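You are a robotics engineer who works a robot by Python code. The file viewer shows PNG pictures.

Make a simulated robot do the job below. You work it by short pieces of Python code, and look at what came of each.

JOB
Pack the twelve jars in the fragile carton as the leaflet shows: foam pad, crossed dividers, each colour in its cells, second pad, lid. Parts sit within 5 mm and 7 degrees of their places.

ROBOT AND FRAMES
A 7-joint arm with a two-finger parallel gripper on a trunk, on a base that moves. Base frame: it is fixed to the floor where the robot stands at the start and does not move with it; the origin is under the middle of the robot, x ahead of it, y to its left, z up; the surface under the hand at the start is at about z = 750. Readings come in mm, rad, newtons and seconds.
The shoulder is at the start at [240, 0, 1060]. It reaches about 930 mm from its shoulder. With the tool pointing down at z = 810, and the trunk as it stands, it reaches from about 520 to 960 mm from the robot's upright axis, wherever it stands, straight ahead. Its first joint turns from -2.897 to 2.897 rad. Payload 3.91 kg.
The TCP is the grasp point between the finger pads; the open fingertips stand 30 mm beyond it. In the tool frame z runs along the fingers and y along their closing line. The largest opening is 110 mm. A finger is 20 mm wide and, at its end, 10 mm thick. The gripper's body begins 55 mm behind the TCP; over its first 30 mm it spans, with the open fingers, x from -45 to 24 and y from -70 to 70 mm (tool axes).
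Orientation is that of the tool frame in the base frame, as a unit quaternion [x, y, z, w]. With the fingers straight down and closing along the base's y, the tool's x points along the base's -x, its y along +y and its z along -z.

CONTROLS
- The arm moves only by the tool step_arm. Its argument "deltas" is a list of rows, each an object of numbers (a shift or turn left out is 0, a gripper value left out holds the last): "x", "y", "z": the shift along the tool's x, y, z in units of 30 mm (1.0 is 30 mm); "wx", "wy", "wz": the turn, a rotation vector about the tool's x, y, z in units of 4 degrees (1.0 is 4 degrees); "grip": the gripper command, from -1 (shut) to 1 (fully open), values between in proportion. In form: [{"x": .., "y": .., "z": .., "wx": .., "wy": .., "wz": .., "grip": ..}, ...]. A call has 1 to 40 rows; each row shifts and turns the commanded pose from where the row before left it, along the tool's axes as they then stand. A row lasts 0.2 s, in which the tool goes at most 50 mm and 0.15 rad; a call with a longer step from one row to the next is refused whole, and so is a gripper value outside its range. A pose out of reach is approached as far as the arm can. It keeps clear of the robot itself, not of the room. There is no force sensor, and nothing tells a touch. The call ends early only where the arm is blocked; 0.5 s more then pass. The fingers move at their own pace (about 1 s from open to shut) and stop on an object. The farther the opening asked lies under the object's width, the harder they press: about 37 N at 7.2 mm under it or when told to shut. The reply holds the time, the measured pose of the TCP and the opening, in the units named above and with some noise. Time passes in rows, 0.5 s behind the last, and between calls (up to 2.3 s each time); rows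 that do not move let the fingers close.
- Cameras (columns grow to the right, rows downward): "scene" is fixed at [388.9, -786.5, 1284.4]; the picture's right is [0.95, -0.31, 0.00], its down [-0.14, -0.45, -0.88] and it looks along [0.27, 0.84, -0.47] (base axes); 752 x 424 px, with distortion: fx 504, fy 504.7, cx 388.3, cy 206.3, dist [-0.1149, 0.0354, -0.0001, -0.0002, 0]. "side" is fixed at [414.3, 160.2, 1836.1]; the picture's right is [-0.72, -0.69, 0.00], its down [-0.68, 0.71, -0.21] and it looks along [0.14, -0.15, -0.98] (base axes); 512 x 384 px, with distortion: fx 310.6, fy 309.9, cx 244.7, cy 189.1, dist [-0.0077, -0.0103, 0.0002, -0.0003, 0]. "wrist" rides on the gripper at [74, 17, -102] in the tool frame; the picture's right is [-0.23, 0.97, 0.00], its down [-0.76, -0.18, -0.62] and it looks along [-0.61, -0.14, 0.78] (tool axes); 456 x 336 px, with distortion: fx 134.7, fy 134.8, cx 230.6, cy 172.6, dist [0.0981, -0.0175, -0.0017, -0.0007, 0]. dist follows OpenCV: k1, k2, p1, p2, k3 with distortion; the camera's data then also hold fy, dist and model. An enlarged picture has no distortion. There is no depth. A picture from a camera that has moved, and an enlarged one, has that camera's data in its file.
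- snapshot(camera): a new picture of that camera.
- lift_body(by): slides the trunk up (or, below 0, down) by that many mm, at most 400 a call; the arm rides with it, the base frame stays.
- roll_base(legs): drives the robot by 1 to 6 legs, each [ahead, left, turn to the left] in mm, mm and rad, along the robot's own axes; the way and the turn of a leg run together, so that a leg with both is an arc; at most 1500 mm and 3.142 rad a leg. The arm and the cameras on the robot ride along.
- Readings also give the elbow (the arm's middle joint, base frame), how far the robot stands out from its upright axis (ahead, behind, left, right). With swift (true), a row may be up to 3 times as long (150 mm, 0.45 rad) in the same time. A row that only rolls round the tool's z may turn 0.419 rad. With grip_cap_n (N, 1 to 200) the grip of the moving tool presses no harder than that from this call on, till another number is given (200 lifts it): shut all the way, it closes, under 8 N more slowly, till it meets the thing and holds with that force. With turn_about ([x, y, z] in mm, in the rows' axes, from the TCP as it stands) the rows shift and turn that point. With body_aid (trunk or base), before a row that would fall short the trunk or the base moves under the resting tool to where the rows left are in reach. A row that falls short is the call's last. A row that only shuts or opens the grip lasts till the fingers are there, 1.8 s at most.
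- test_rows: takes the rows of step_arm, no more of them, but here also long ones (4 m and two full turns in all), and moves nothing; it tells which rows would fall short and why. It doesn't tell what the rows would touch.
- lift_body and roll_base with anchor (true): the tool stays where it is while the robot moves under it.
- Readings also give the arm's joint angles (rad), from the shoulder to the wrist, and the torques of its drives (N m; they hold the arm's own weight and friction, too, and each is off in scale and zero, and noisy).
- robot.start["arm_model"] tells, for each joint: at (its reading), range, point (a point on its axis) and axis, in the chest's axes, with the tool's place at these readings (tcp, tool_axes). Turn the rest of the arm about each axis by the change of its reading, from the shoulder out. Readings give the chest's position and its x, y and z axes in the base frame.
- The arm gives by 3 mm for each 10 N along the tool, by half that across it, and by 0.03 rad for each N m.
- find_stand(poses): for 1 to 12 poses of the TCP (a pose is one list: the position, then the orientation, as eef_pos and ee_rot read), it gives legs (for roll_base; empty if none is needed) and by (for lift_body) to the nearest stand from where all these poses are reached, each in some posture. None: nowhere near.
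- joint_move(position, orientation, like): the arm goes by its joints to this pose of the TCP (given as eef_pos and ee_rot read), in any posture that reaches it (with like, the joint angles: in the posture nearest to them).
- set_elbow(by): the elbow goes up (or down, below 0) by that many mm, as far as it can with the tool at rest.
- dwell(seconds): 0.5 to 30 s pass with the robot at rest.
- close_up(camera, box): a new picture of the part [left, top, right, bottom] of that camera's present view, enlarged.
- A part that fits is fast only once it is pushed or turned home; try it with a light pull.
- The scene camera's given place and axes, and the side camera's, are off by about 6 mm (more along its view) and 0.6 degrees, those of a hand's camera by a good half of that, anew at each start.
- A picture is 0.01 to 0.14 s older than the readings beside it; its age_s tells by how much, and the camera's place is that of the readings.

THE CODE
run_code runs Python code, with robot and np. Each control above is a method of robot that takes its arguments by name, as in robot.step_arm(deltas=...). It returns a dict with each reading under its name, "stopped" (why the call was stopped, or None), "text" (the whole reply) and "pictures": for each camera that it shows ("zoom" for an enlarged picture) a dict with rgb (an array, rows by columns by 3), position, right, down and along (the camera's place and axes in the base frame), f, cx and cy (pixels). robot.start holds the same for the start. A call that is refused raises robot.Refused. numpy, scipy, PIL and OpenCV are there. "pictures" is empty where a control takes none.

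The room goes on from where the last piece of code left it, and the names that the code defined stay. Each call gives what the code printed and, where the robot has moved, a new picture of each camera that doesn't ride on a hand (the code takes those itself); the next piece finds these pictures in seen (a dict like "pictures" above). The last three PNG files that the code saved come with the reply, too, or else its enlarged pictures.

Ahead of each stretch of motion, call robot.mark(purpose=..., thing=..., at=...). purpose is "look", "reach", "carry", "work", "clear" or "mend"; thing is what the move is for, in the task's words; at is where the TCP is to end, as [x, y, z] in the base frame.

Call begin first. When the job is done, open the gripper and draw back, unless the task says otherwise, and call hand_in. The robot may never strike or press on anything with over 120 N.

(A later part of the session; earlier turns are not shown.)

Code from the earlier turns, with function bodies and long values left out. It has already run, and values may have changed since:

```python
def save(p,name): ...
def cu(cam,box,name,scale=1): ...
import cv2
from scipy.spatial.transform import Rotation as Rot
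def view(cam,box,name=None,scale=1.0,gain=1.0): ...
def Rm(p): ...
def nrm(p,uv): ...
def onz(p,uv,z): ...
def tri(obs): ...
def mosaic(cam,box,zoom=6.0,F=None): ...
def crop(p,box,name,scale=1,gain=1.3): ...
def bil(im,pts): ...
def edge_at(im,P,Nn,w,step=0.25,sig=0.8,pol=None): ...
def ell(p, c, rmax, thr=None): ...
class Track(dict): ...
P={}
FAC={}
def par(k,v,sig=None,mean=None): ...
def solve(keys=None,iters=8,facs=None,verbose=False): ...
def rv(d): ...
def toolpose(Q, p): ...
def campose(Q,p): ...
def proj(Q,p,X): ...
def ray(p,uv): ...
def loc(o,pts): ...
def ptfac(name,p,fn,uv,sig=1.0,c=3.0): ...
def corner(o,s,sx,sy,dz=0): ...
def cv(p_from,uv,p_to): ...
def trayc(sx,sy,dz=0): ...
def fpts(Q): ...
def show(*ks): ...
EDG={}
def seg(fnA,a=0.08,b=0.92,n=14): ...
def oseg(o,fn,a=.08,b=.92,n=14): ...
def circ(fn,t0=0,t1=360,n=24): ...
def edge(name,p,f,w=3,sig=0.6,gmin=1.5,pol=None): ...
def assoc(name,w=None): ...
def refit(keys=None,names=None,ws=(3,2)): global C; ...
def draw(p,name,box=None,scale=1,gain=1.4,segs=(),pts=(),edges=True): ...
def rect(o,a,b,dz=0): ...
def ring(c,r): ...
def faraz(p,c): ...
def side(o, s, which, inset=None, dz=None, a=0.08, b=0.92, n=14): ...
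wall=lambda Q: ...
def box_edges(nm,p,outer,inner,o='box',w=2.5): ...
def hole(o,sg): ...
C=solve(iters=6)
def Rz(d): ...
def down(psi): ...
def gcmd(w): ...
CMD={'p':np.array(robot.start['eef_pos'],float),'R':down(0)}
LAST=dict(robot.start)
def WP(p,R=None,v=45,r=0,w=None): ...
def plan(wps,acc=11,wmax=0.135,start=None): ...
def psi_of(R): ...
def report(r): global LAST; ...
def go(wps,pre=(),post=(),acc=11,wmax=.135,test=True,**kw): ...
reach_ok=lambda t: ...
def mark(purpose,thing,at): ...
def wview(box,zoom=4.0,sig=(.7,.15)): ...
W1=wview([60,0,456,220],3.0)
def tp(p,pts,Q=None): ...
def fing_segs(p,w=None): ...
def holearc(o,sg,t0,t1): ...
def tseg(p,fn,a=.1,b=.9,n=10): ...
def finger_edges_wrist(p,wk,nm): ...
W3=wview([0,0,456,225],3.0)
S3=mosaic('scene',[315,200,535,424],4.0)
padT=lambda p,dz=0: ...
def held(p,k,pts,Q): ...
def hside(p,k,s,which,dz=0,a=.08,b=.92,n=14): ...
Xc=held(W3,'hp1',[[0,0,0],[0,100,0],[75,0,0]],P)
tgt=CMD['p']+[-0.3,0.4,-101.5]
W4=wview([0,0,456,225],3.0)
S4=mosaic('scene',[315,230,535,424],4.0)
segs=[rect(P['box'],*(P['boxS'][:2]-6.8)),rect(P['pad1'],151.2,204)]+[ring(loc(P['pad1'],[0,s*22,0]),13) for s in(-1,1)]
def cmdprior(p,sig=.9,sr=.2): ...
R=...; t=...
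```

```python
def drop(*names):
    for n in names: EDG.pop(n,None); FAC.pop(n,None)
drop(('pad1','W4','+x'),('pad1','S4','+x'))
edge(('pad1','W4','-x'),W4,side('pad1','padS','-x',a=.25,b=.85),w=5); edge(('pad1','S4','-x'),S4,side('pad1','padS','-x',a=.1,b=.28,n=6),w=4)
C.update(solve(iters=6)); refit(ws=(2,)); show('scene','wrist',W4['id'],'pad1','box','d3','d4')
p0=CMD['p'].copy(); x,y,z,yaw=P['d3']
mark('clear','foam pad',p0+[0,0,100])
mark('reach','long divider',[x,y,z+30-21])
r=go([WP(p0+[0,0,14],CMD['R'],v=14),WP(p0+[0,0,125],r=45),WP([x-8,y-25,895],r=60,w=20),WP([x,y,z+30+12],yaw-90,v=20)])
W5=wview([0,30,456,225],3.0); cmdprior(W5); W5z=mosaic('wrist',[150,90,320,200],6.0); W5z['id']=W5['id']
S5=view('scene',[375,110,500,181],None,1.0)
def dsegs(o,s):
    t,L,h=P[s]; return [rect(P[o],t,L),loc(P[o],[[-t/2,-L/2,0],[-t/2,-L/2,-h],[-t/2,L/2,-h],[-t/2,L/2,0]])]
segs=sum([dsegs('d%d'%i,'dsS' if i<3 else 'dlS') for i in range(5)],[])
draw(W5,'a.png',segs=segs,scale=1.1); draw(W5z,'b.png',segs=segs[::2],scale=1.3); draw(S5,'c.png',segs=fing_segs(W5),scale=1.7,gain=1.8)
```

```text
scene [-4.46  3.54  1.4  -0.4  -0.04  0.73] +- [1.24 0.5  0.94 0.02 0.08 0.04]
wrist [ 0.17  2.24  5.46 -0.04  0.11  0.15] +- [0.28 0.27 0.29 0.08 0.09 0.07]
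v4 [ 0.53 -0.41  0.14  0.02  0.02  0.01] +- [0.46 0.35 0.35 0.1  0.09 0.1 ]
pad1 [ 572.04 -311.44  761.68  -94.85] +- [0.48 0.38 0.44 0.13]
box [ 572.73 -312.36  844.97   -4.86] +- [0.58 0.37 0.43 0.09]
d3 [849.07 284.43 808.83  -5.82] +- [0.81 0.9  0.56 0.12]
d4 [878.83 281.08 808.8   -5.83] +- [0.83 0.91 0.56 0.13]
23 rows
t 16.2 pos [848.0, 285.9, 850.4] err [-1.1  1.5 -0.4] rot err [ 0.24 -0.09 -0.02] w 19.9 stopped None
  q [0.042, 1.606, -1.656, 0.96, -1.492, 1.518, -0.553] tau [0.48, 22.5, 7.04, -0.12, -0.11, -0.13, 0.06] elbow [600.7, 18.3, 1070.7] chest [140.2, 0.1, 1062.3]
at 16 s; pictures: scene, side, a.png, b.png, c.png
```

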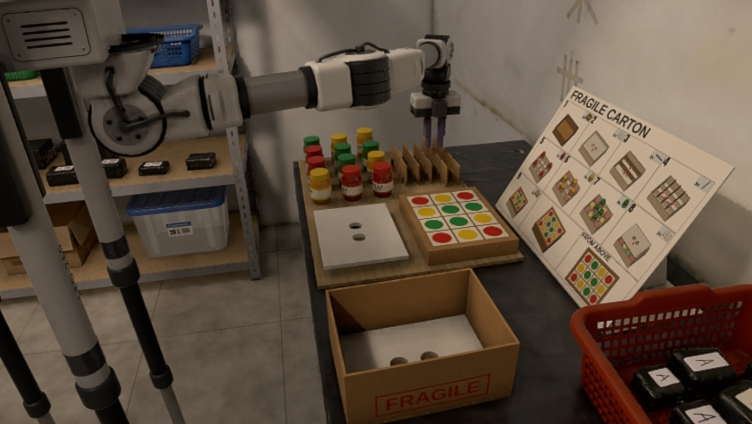

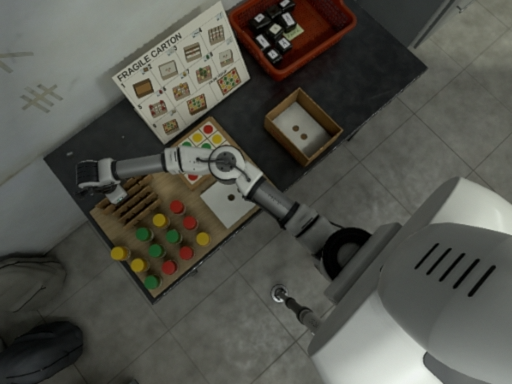

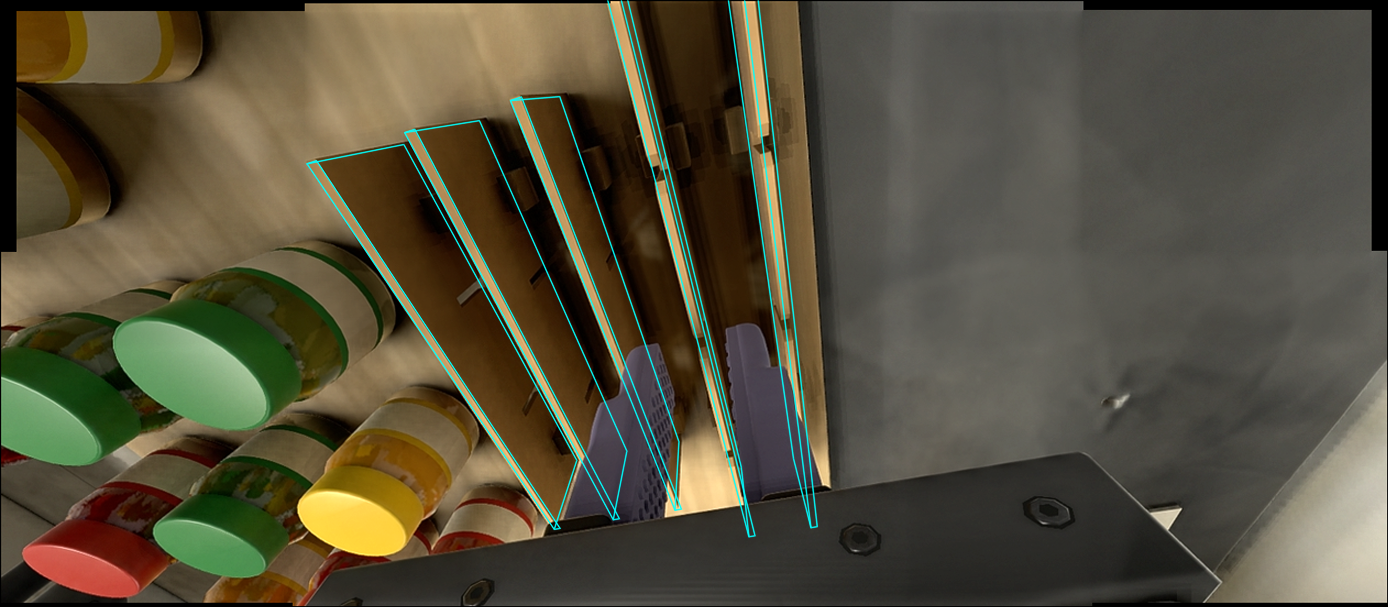

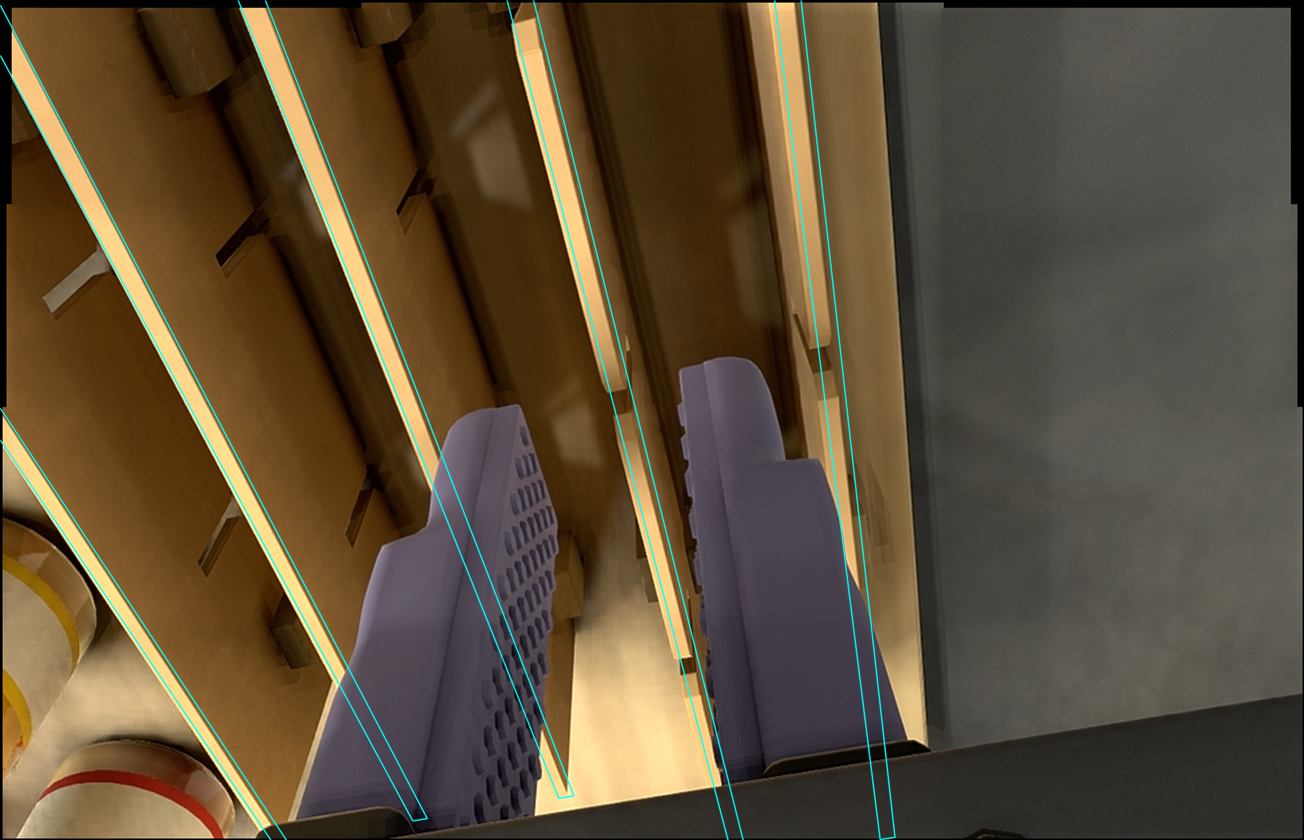

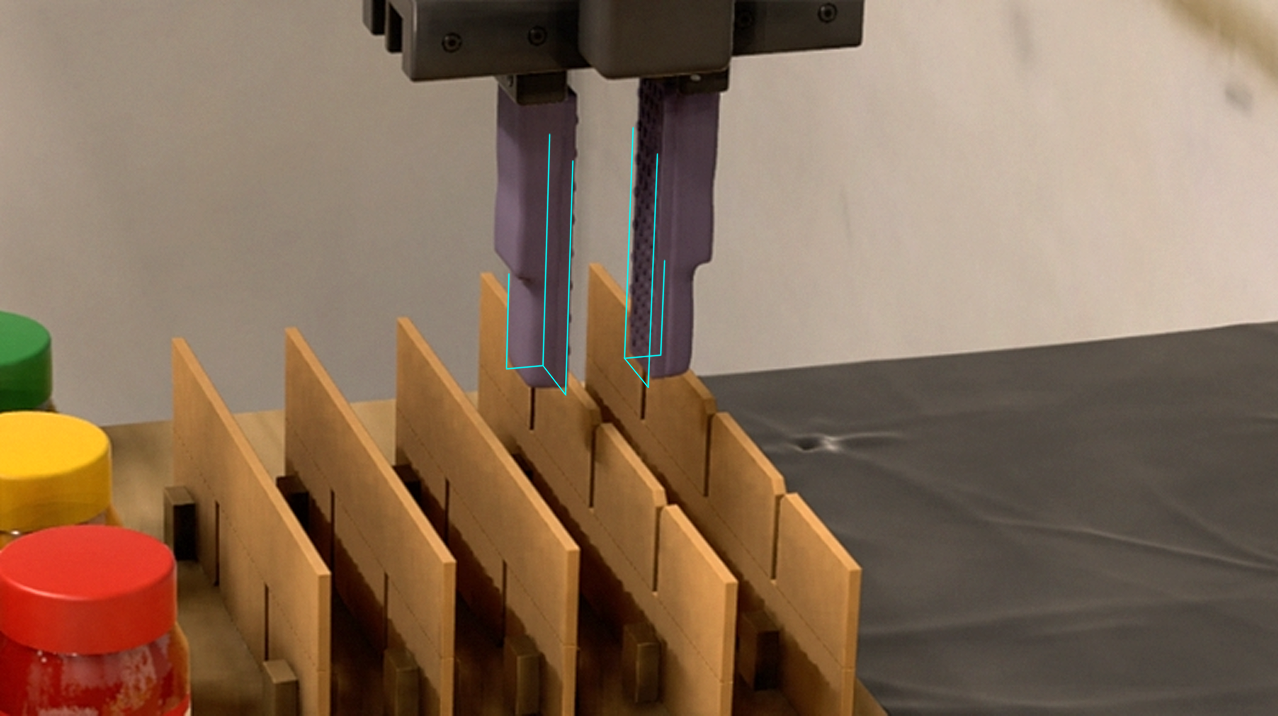

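```python
W5t=mosaic('wrist',[130,0,310,100],5.0); W5t['id']=W5['id']
for i in range(5):
    o='d%d'%i; s='dsS' if i<3 else 'dlS'
    for e in('-x','+x'):
        edge((o,'W5t',e),W5t,side(o,s,e,a=.78,b=.99,n=8),w=3.5)
        if i<3: edge((o,'W5',e),W5z,side(o,s,e,a=.45,b=.8,n=8),w=4)
    edge((o,'W5t','end'),W5t,side(o,s,'+y',a=.25,b=.75,n=3),w=6)
for e in('-x','+x'):
    edge(('d3','W5',e),W5z,side('d3','dlS',e,a=.54,b=.72,n=8),w=5); edge(('d3','W5b',e),W5z,side('d3','dlS',e,a=.29,b=.46,n=8),w=4)
for k in[(2,2),(2,1),(1,1),(1,0)]:
    n='j%d%d'%k; a=faraz(W5,P[n]); edge((n,'W5'),W5,circ(lambda Q,n=n:(np.r_[Q[n],Q['jarS'][0]],Q['jarS'][1]),a-70,a+75,12),w=4,sig=0.8)
D5=view('side',[255,85,350,170],None,1.0); D5b=view('side',[195,155,285,235],None,1.0); S5b=mosaic('scene',[305,195,535,424],4.0)
box_edges('D5',D5,['+x','-x','+y','-y'],[]); 
par('pad2',[*loc(P['pad'],[0,14,0])[0][:2],P['pad'][2]-7.2,P['pad'][3]])
for e in['+x','+y','-y']: edge(('pad2','S',e),S5b,side('pad2','padS',e),w=6 if e!='-y' else 4); edge(('pad2','D',e),D5b,side('pad2','padS',e),w=5)
for sg in(-1,1): edge(('pad2','S',sg),S5b,hole('pad2',sg),w=5); edge(('pad2','D',sg),D5b,hole('pad2',sg),w=4)
C.update(solve(iters=6)); refit(ws=(3,2)); show('scene','side','wrist',W5['id'],'box','pad2','d0','d1','d2','d3','d4','dsS','dlS','jarS')
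R,t=toolpose(P,W5); print(t-CMD['p'],np.degrees(Rot.from_matrix(R@CMD['R'].T).as_rotvec())); print('in tool',(loc(P['d3'],[[0,-104,0],[0,0,0],[0,104,0]])-t)@R)
draw(W5t,'a.png',scale=1.4,gain=1.2); draw(D5,'b.png',scale=2.2); draw(S5b,'c.png',scale=1.1)
```

```text
scene [-4.27  3.62  1.45 -0.4  -0.06  0.71] +- [1.03 0.47 0.83 0.02 0.05 0.03]
side [ 3.56  0.11 -7.44  0.29  0.14  0.09] +- [1.16 1.3  0.94 0.07 0.06 0.06]
wrist [ 0.16  2.34  5.45 -0.    0.12  0.09] +- [0.25 0.25 0.28 0.08 0.08 0.06]
v5 [0.69 0.09 0.96 0.09 0.03 0.25] +- [0.4  0.4  0.34 0.1  0.09 0.07]
box [ 572.7  -312.29  844.82   -4.83] +- [0.54 0.36 0.4  0.06]
pad2 [580.44  21.01 780.78  -5.84] +- [0.35 0.32 0.41 0.11]
d0 [759.1  293.7  808.75  -5.74] +- [0.4  0.61 0.42 0.12]
d1 [788.99 290.73 808.74  -5.78] +- [0.4  0.44 0.43 0.09]
d2 [818.87 287.78 808.75  -5.81] +- [0.4  0.44 0.44 0.09]
d3 [848.74 284.63 808.71  -5.81] +- [0.41 0.65 0.48 0.08]
d4 [878.61 281.41 808.59  -5.82] +- [0.44 0.69 0.52 0.09]
dsS [  2.96 154.61  50.25] +- [0.03 0.43 0.28]
dlS [  2.94 207.69  50.15] +- [0.03 0.68 0.34]
jarS [830.32  20.03] +- [0.41 0.07]
[-0.7501  0.4399 -0.4843] [ 0.0458  0.1018 -0.0891]
in tool [[-104.2182    0.7034   41.5689]
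 [  -0.2184    0.5201   41.633 ]
 [ 103.7814    0.3367   41.6972]]
at 16 s; pictures: a.png, b.png, c.png
```

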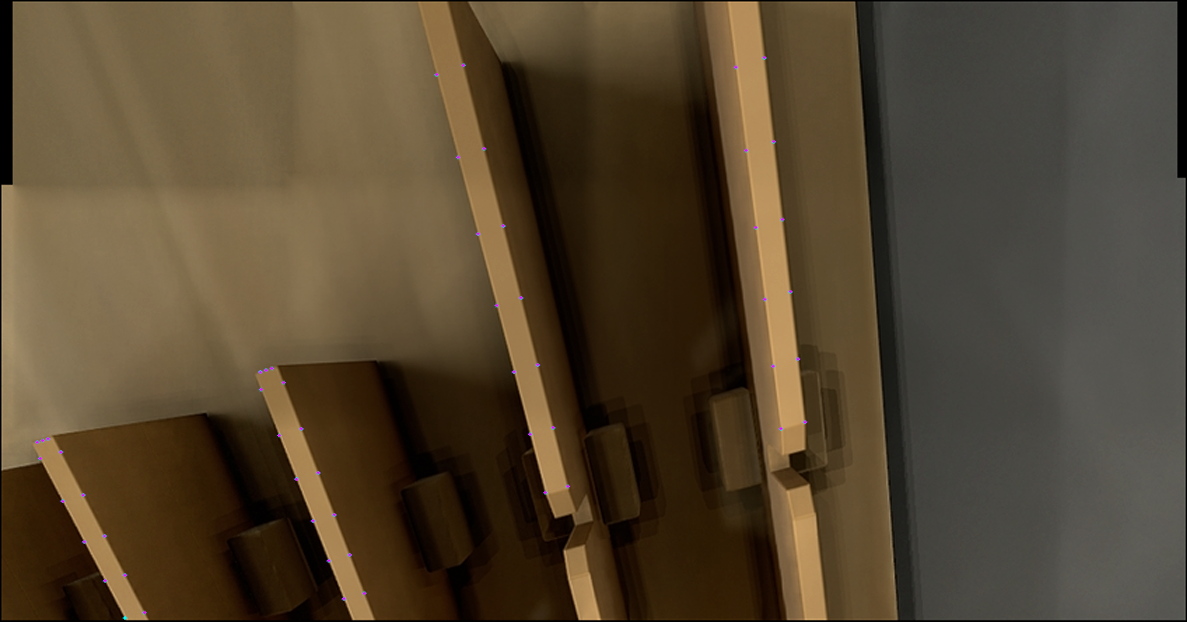

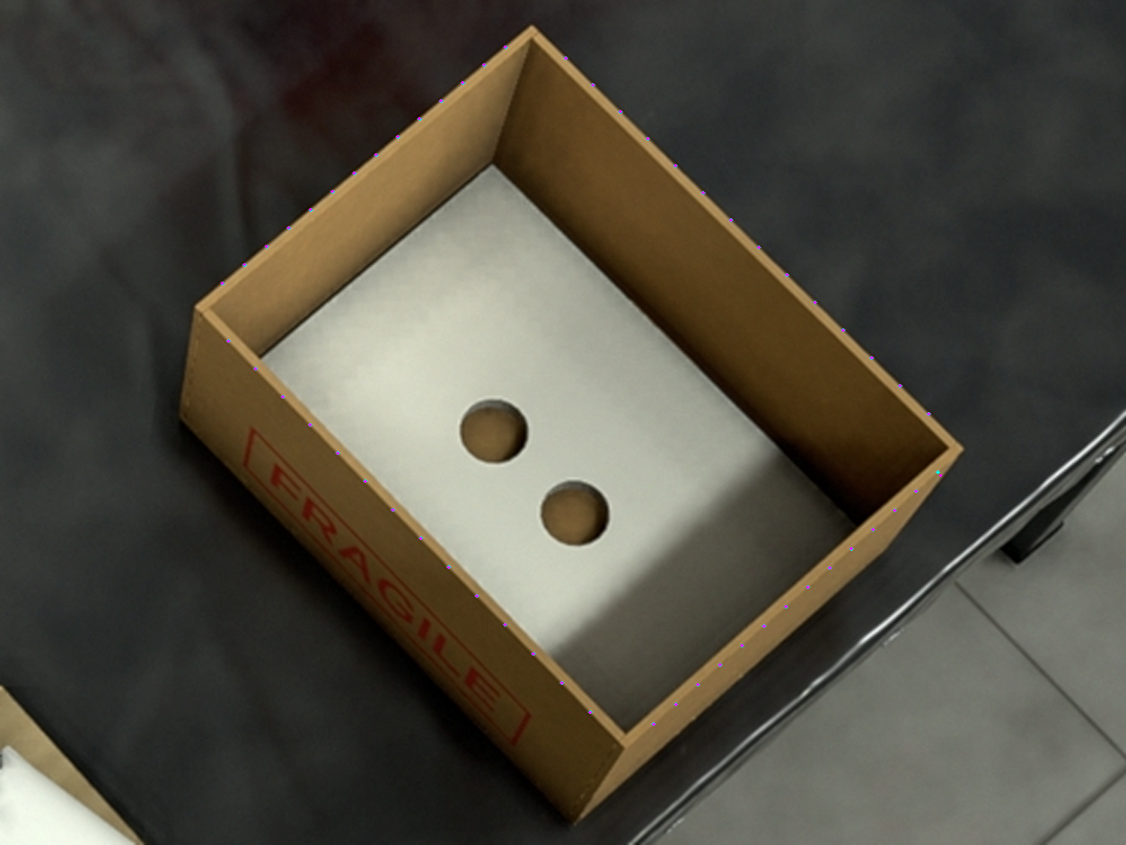

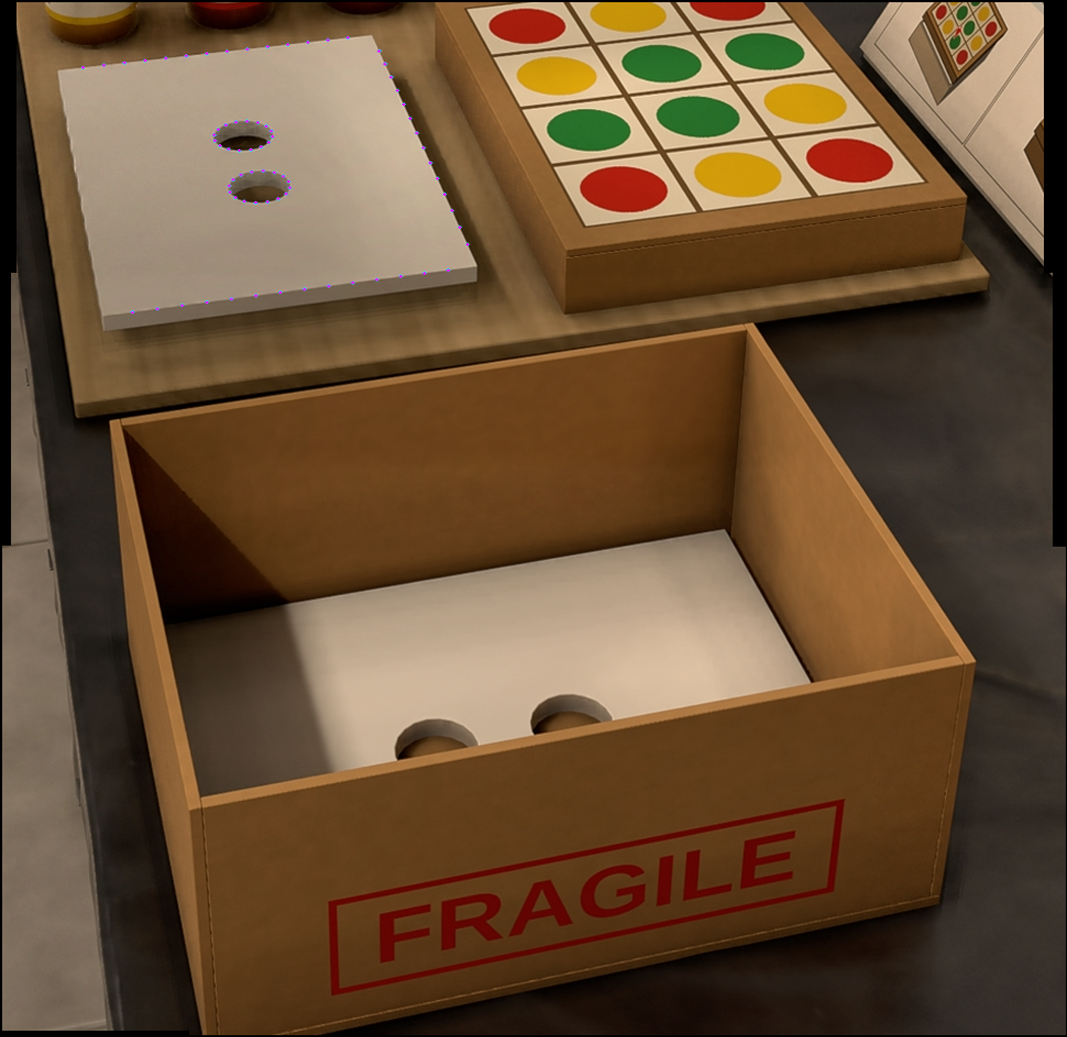

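```python
tgt=CMD['p']+R@np.array([-0.2,0.5,0])+[0,0,-32.6]
mark('reach','long divider',tgt)
r=go([WP(tgt,v=12)],post=[{'grip':-1}],grip_cap_n=20)
assert 0.2<r['gripper_width']<4.5
def bl(x,y,z): X=loc(P['box'],[x,y,0])[0]; X[2]=z; return X
p0=CMD['p'].copy(); T=bl(0,26.5,P['box'][2]+59+8)
mark('carry','long divider',bl(0,26.5,820.7))
r=go([WP(p0+[0,0,30],CMD['R'],v=16),WP(p0+[0,0,120],r=50),WP(T+[0,0,28],r=24),WP(T,P['box'][3],v=20)])
W6=wview([60,0,400,225],3.5); cmdprior(W6)
S6=mosaic('scene',[315,200,535,400],5.0)
par('hd3',[0,0,9,0,0,0],[1.5,.3,1.5,.3,1,.3])
def hdiv(p,k,s):
    t,L,h=P[s]; return [held(p,k,[[-L/2,sy*t/2,0],[L/2,sy*t/2,0],[L/2,sy*t/2,h],[-L/2,sy*t/2,h],[-L/2,sy*t/2,0]],P) for sy in(-1,1)]
segs=hdiv(W6,'hd3','dlS')+[rect(P['box'],*P['boxS'][:2]),rect(P['box'],*(P['boxS'][:2]-6.8))]
draw(W6,'a.png',segs=segs,scale=1.2); draw(S6,'b.png',segs=segs,scale=1.0,gain=1.6)
```

```text
5 rows
t 18.5 pos [847.3, 283.9, 819.2] err [-2.2 -0.3  1. ] rot err [ 0.24 -0.09 -0.02] w 2.0 stopped None
  q [0.042, 1.562, -1.679, 0.958, -1.513, 1.473, -0.555] tau [-0.33, 22.3, 7.01, -0.39, -0.04, -0.07, 0.01] elbow [599.7, 19.1, 1056.3] chest [140.2, 0.0, 1062.3]
22 rows
t 23.3 pos [575.4, -283.0, 912.2] err [0.5 2.9 0.4] rot err [-0.22  0.24 -0.1 ] w 2.3 stopped None
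  q [1.71, 1.59, -1.436, 2.019, -1.497, 1.688, -2.738] tau [0.01, 14.4, 8.55, -0.36, -0.07, -0.09, 0.02] elbow [224.3, -361.0, 1073.5] chest [140.2, 0.0, 1062.4]
at 23 s; pictures: scene, side, a.png, b.png
```

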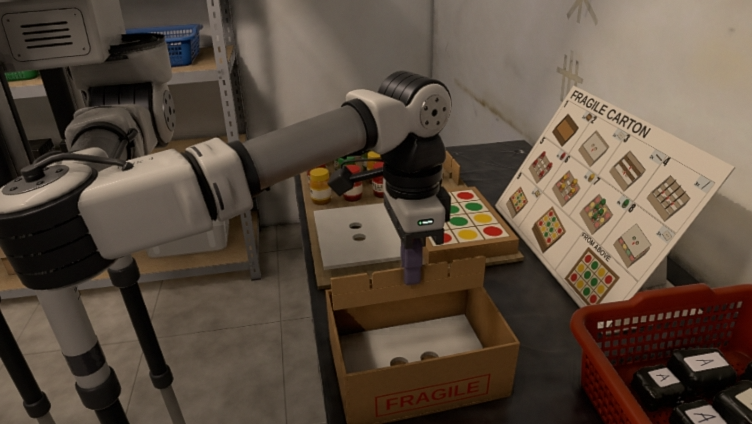

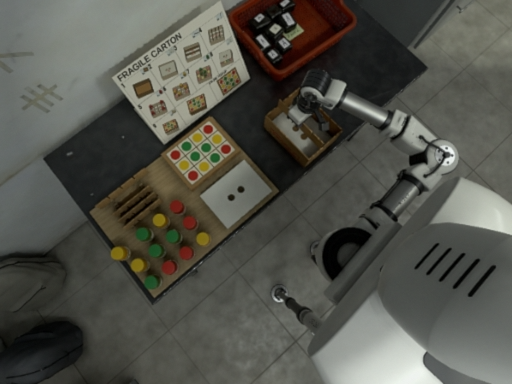

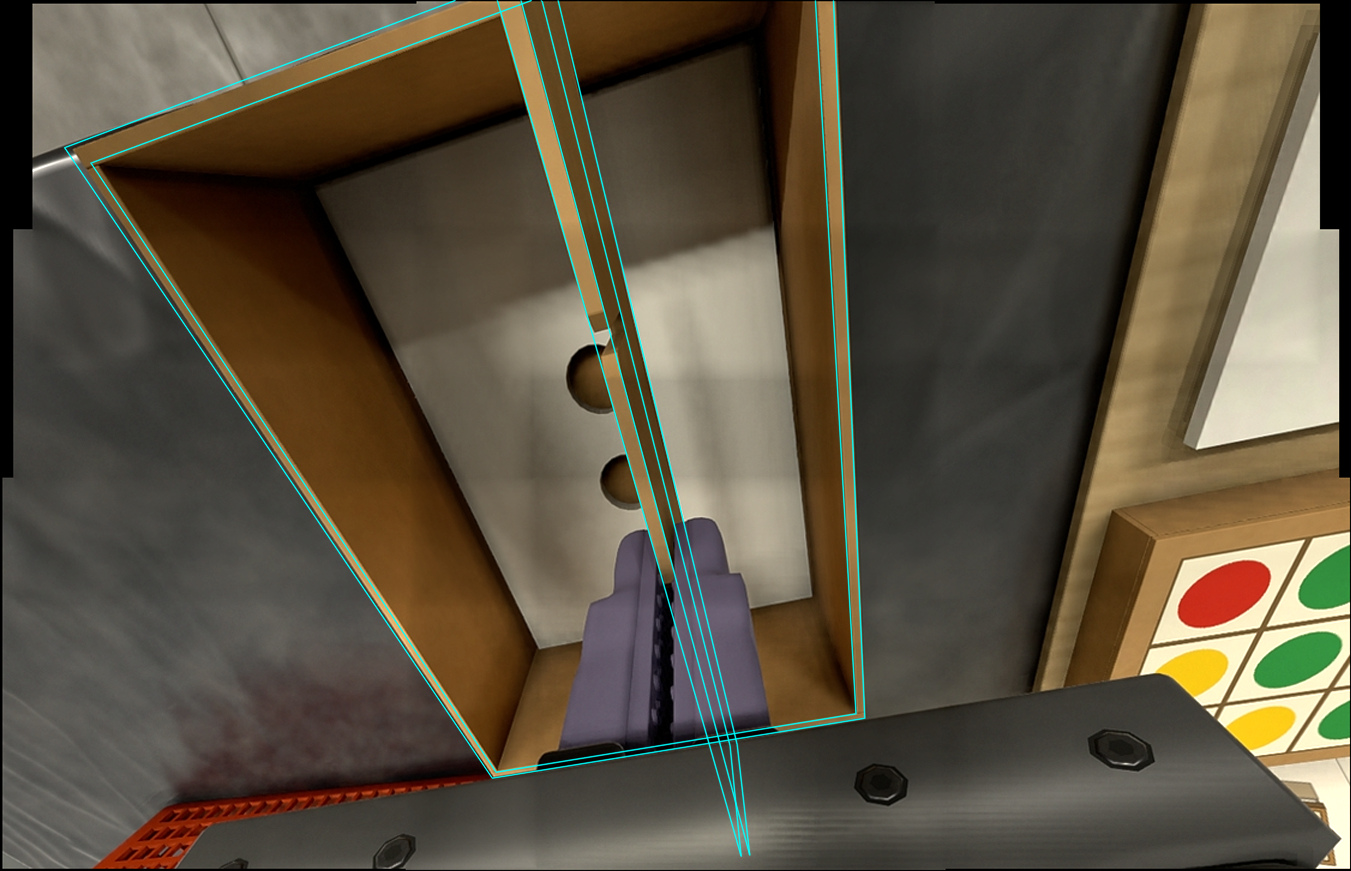

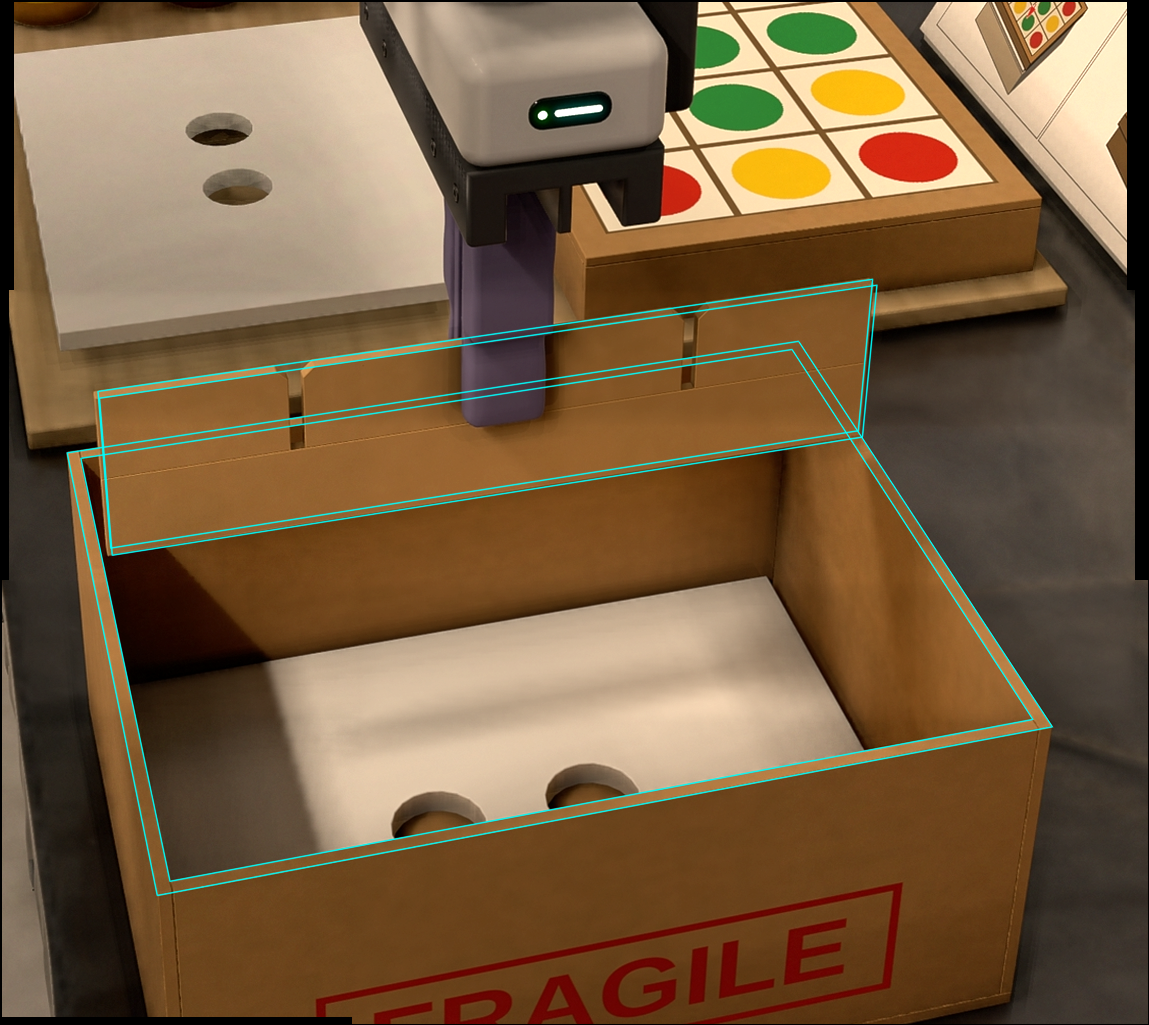

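```python
def hseg(p,k,fn,a=.08,b=.92,n=12): return seg(lambda Q:held(p,k,fn(Q),Q),a,b,n)
par('slot',[53,4.0,25.5],[.3,.5,2])
def long_edges(W,S,k,nm,low=True,w=5):
    L=lambda Q:Q['dlS'][1]/2; t=lambda Q:Q['dlS'][0]/2; h=lambda Q:Q['dlS'][2]
    for s in(-1,1):
        edge((k,nm,'wa',s),W,hseg(W,k,lambda Q,s=s:[[14,s*t(Q),0],[46,s*t(Q),0]]),w=3); edge((k,nm,'wb',s),W,hseg(W,k,lambda Q,s=s:[[60,s*t(Q),0],[88,s*t(Q),0]]),w=3)
    for j,(a,b) in enumerate([(-100,-60),(60,100),(-47,-25),(25,47)]):
        edge((k,nm,'st',j),S,hseg(W,k,lambda Q,a=a,b=b:[[a,t(Q),0],[b,t(Q),0]],n=8),w=2.5)
    if low:
        edge((k,nm,'sl'),S,hseg(W,k,lambda Q:[[L(Q),t(Q),0],[L(Q),t(Q),15]],n=6),w=w); edge((k,nm,'sr'),S,hseg(W,k,lambda Q:[[-L(Q),-t(Q),0],[-L(Q),-t(Q),40]]),w=w)
        edge((k,nm,'sb'),S,hseg(W,k,lambda Q:[[-L(Q),-t(Q),h(Q)],[L(Q),-t(Q),h(Q)]],a=.15),w=3)
    for s in(-1,1):
        edge((k,nm,'ss',s),S,hseg(W,k,lambda Q,s=s:[[s*Q['slot'][0]-Q['slot'][1]/2,-t(Q),6],[s*Q['slot'][0]-Q['slot'][1]/2,-t(Q),23]],n=8),w=w)
        edge((k,nm,'ss2',s),S,hseg(W,k,lambda Q,s=s:[[s*Q['slot'][0]+Q['slot'][1]/2,-t(Q),6],[s*Q['slot'][0]+Q['slot'][1]/2,-t(Q),23]],n=8),w=w)
P['hd3'][0]=0.8
long_edges(W6,S6,'hd3','6')
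def boxW(W,nm,spec,w=7):
    for e,io,a,b in spec: edge(('box',nm,e,io),W,side('box','boxS',e,wall if io=='i' else None,a=a,b=b),w=w)
boxW(W6,'W6',[('-x','o',.05,.45)],8); boxW(W6,'W6',[('-y','o',.05,.9),('+y','o',.1,.9)],5); C.update(solve([W6['id']]))
boxW(W6,'W6',[('-x','i',.05,.45),('-y','i',.05,.9),('+y','i',.1,.9),('+x','i',.8,.97)],2)
C.update(solve(iters=6)); refit(ws=(3,2)); show('scene','wrist',W6['id'],'hd3','box','boxS','dlS','slot')
def inbox(X,o='box'):
    a=np.radians(P[o][3]); X=np.asarray(X,float).reshape(-1,3)-[P[o][0],P[o][1],0]; return np.c_[np.cos(a)*X[:,0]+np.sin(a)*X[:,1],-np.sin(a)*X[:,0]+np.cos(a)*X[:,1],X[:,2]]
print(inbox(held(W6,'hd3',[[104,0,0],[-104,0,0],[104,0,50],[-104,0,50]],P)))
R,t=toolpose(P,W6); print(t-CMD['p'],np.degrees(Rot.from_matrix(R@CMD['R'].T).as_rotvec()))
draw(W6,'a.png',scale=1.2); draw(S6,'b.png',[50,250,950,600],scale=1.5,gain=1.6)
```

```text
scene [-4.35  3.62  1.64 -0.4  -0.06  0.71] +- [0.74 0.43 0.73 0.02 0.04 0.03]
wrist [0.24 2.36 5.48 0.   0.09 0.11] +- [0.22 0.24 0.27 0.07 0.07 0.06]
v6 [-0.41 -0.4   0.8   0.04  0.03  0.08] +- [0.35 0.3  0.26 0.09 0.08 0.06]
hd3 [ 0.79  0.02  9.1  -0.06 -0.02 -0.08] +- [0.19 0.11 0.3  0.24 0.1  0.08]
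box [ 572.67 -312.16  844.78   -4.83] +- [0.37 0.3  0.37 0.05]
boxS [216.86 163.87  94.56   3.39] +- [0.19 0.16 0.13 0.03]
dlS [  2.94 207.9   50.04] +- [0.03 0.23 0.19]
slot [53.    3.75 25.5 ] +- [0.06 0.07 2.  ]
[[-104.2448   28.5166  902.2619]
 [ 103.7541   27.8402  902.3329]
 [-104.228    28.4458  852.262 ]
 [ 103.7709   27.7695  852.3329]]
[ 0.653   1.7472 -0.4247] [-0.1403  0.009  -0.2613]
at 23 s; pictures: a.png, b.png
```

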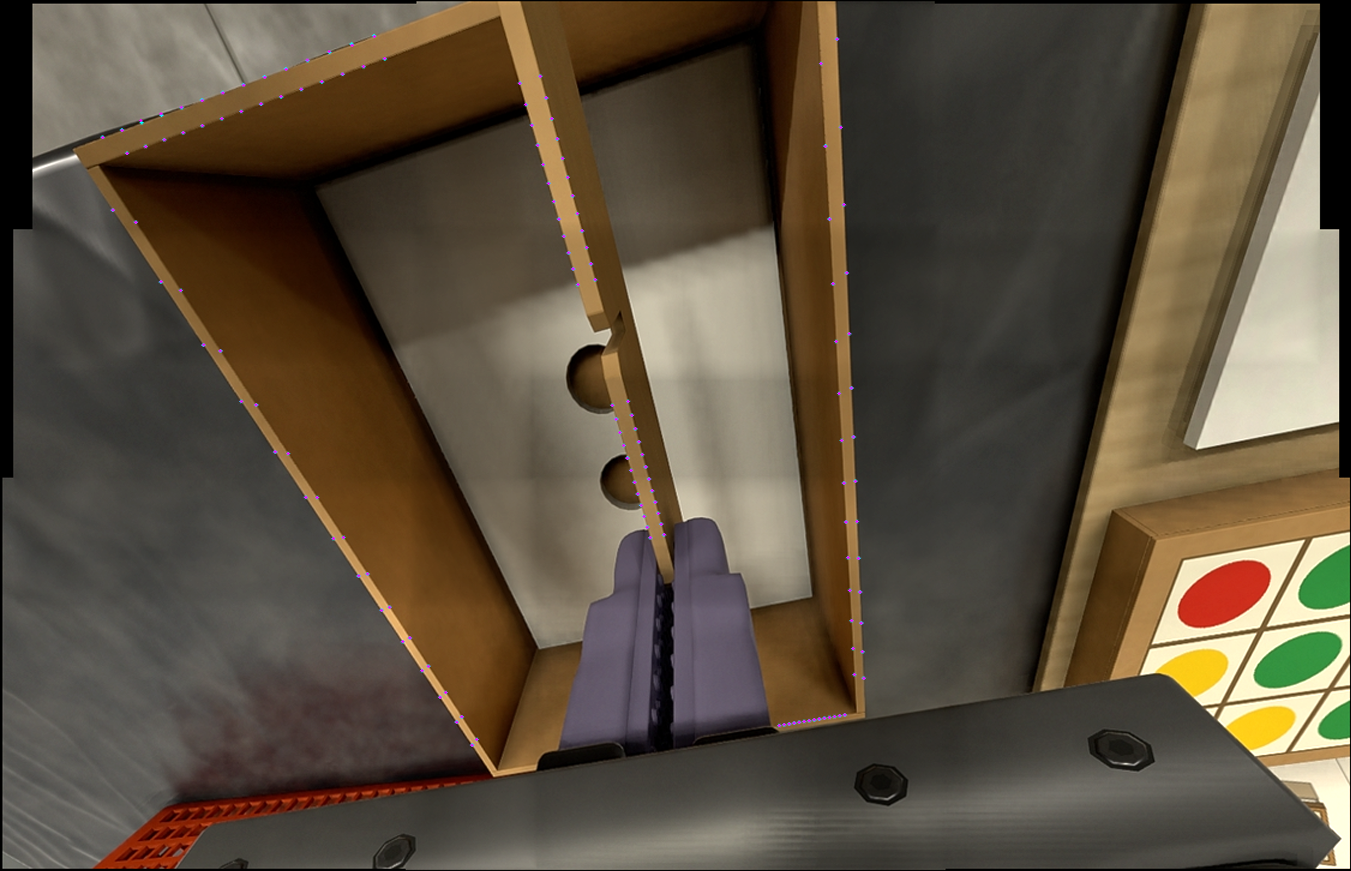

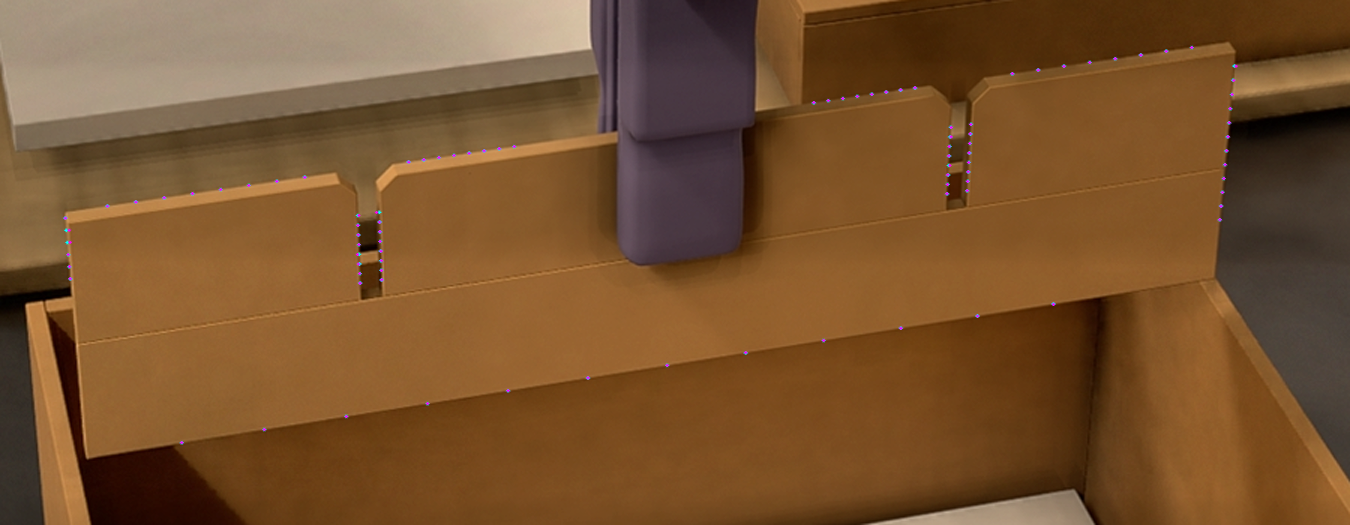

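```python
def bvec(x,y,z=0): return Rz(P['box'][3])@np.array([x,y,z],float)
p0=CMD['p'].copy(); T=p0+bvec(0.24,-1.3,-87.8)
mark('carry','long divider',T-[0,0,3])
r=go([WP(p0+bvec(0.2,-0.5,-14),v=9),WP(T,Rz(0.15)@CMD['R'],v=20)])
def quick(W,names_before):
    names=[k for k in EDG if k not in names_before]; keys=[W['id']]; return names
W7=wview([60,0,400,225],3.5); cmdprior(W7)
S7=mosaic('scene',[320,270,510,370],6.0)
segs=hdiv(W7,'hd3','dlS')+[rect(P['box'],*P['boxS'][:2]),rect(P['box'],*(P['boxS'][:2]-6.8)),rect(P['pad1'],151.2,204)]
draw(W7,'a.png',segs=segs,scale=1.2); draw(S7,'b.png',segs=segs[:1],scale=1.0,gain=1.6)
```

```text
7 rows
t 25.1 pos [573.6, -287.8, 824.3] err [-1.5 -0.6  0.3] rot err [-0.35 -0.22  0.09] w 2.3 stopped None
  q [1.726, 1.491, -1.609, 2.026, -1.665, 1.571, -2.761] tau [-0.84, 14.18, 8.75, 0.74, 0.0, -0.1, 0.03] elbow [219.1, -361.0, 1033.6] chest [140.2, 0.0, 1062.4]
at 25 s; pictures: scene, side, a.png, b.png
```

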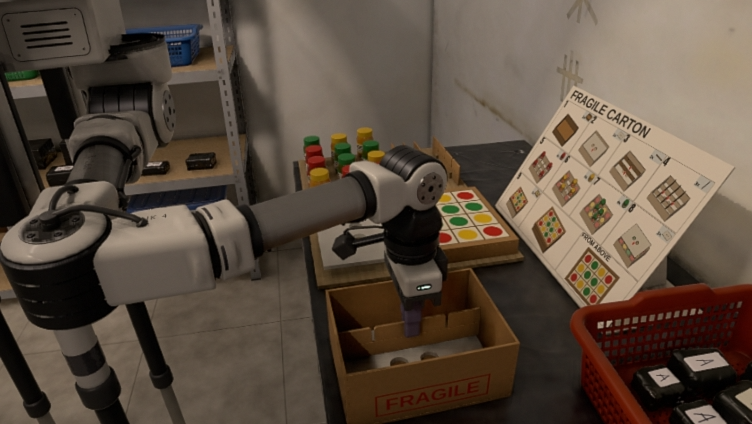

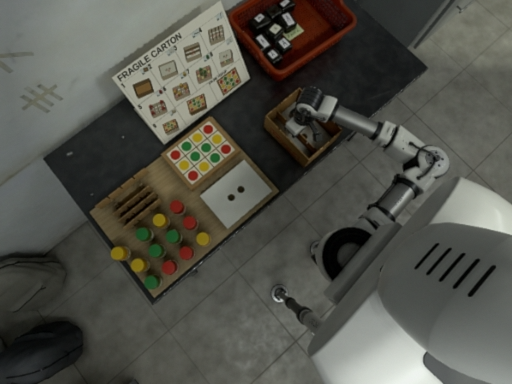

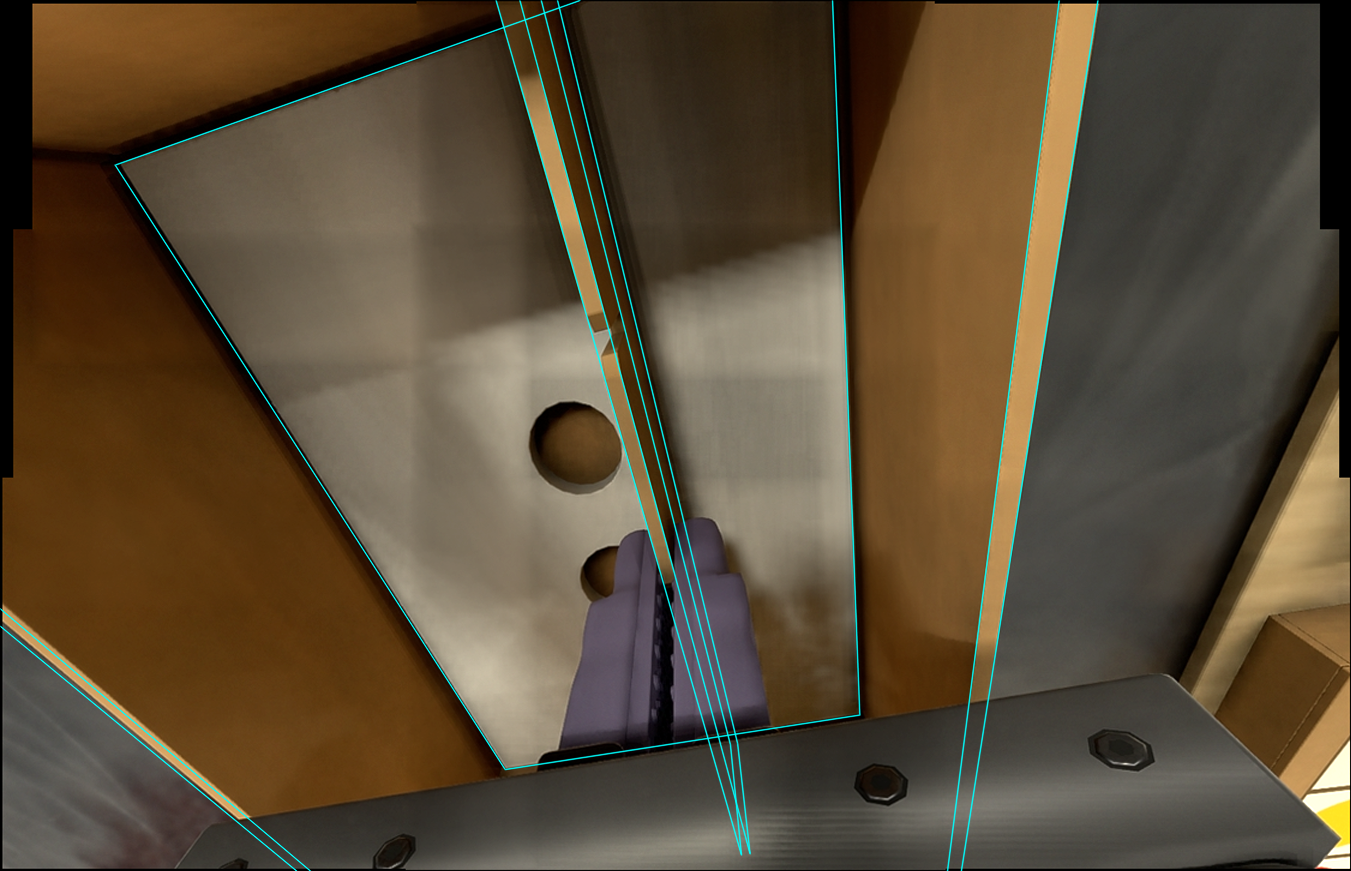

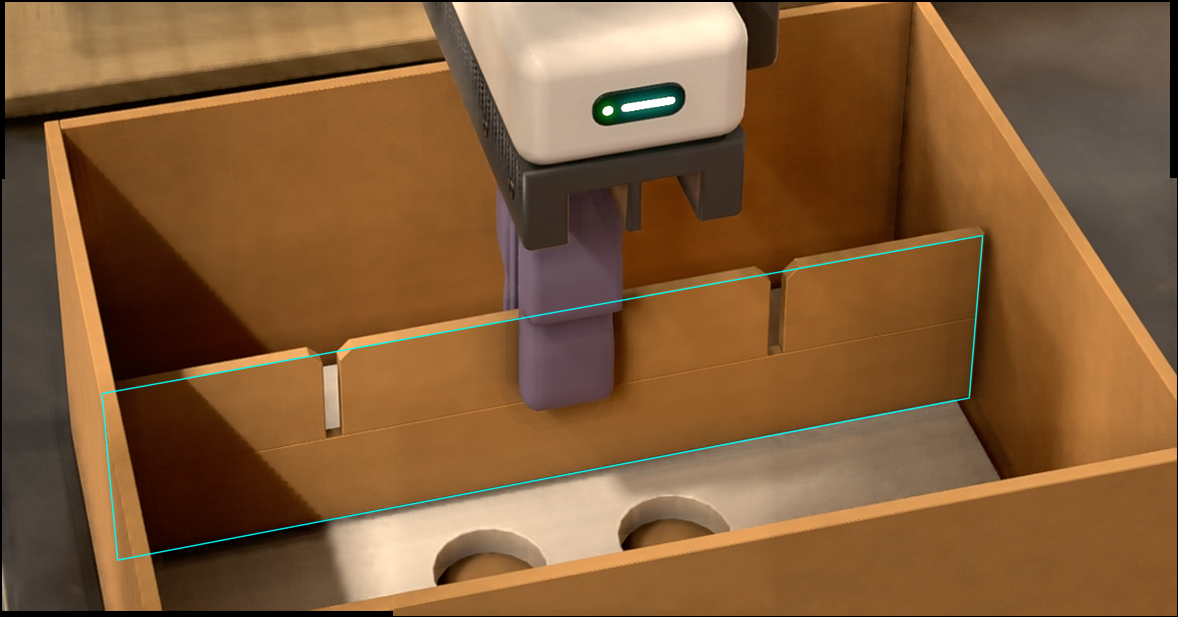

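```python
def resid(names):
    for k in names:
        if k in FAC: r=FAC[k]['fn'](P)*EDG[k]['sig']; print(k,len(r),r.mean().round(2),r.std().round(2),end=' | ')
    print()
def padW(W,nm,spec,w=5):
    for e,a,b in spec: edge(('pad1',nm,e),W,side('pad1','padS',e,a=a,b=b),w=w)
n0=set(EDG)
long_edges(W7,S7,'hd3','7',low=False,w=3); drop(('hd3','7','st',0))
edge(('hd3','7','sb'),S7,hseg(W7,'hd3',lambda Q:[[-100,-1.47,50.04],[40,-1.47,50.04]]),w=4)
boxW(W7,'W7',[('+y','o',.13,.55),('+y','i',.13,.55),('-y','o',.55,.9)],4)
padW(W7,'W7',[('-y',.5,.95),('+x',.08,.9),('-x',.3,.9)])
edge(('pad1','W7',-1),W7,holearc('pad1',-1,120,330),w=5)
edge(('box','S7','a'),S7,side('box','boxS','+y',a=.05,b=.4),w=3); edge(('box','S7','b'),S7,side('box','boxS','+x',a=.3,b=.9),w=3);edge(('box','S7','c'),S7,side('box','boxS','-x',a=.3,b=.9),w=3)
new=[k for k in EDG if k not in n0]
C.update(solve([W7['id']])); refit([W7['id']],new,ws=(3,)); resid(new); refit(names=new,ws=(2,)); show(W7['id'],'hd3','box','pad1','wrist')
print(inbox(held(W7,'hd3',[[104,0,0],[-104,0,0],[104,0,50],[-104,0,50]],P)))
R,t=toolpose(P,W7); print(t-CMD['p'],np.degrees(Rot.from_matrix(R@CMD['R'].T).as_rotvec()))
draw(W7,'a.png',scale=1.2)
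```

```text
('hd3', '7', 'wa', -1) 12 -0.56 0.84 | ('hd3', '7', 'wb', -1) 12 -0.28 0.05 | ('hd3', '7', 'wa', 1) 12 0.08 0.07 | ('hd3', '7', 'wb', 1) 12 -0.03 0.09 | ('hd3', '7', 'st', 1) 8 -0.72 0.18 | ('hd3', '7', 'st', 2) 8 0.56 0.07 | ('hd3', '7', 'st', 3) 8 -0.24 0.14 | ('hd3', '7', 'ss', -1) 8 -0.71 0.11 | ('hd3', '7', 'ss2', -1) 8 -0.56 0.07 | ('hd3', '7', 'ss', 1) 8 0.61 0.02 | ('hd3', '7', 'ss2', 1) 8 -1.74 0.04 | ('hd3', '7', 'sb') 12 -0.17 0.59 | ('box', 'W7', '+y', 'o') 13 0.09 0.52 | ('box', 'W7', '+y', 'i') 13 0.22 0.24 | ('box', 'W7', '-y', 'o') 4 0.34 1.99 | ('pad1', 'W7', '-y') 14 -0.83 0.12 | ('pad1', 'W7', '+x') 14 -0.2 0.19 | ('pad1', 'W7', '-x') 14 0.43 0.14 | ('pad1', 'W7', -1) 14 0.07 0.31 | ('box', 'S7', 'a') 14 -0.49 0.06 | ('box', 'S7', 'b') 14 -0.21 0.16 | ('box', 'S7', 'c') 14 -0.09 0.52 | 
v7 [ 0.17 -0.36  0.69  0.09  0.07  0.1 ] +- [0.25 0.25 0.23 0.09 0.08 0.06]
hd3 [ 0.82  0.02  9.2   0.12 -0.06 -0.08] +- [0.16 0.1  0.29 0.14 0.08 0.07]
box [ 572.4  -312.15  844.75   -4.85] +- [0.26 0.25 0.35 0.05]
pad1 [ 572.21 -311.37  761.49  -94.91] +- [0.26 0.26 0.36 0.08]
wrist [ 0.27  2.3   5.48 -0.02  0.08  0.11] +- [0.2  0.22 0.27 0.06 0.06 0.05]
[[-104.7089   24.5341  813.8938]
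 [ 103.2814   25.4207  815.6904]
 [-104.2753   24.1325  763.8972]
 [ 103.715    25.0191  765.6939]]
[-0.5167 -0.0246 -0.0242] [-0.3776 -0.4086 -0.0113]
at 25 s; pictures: a.png
```

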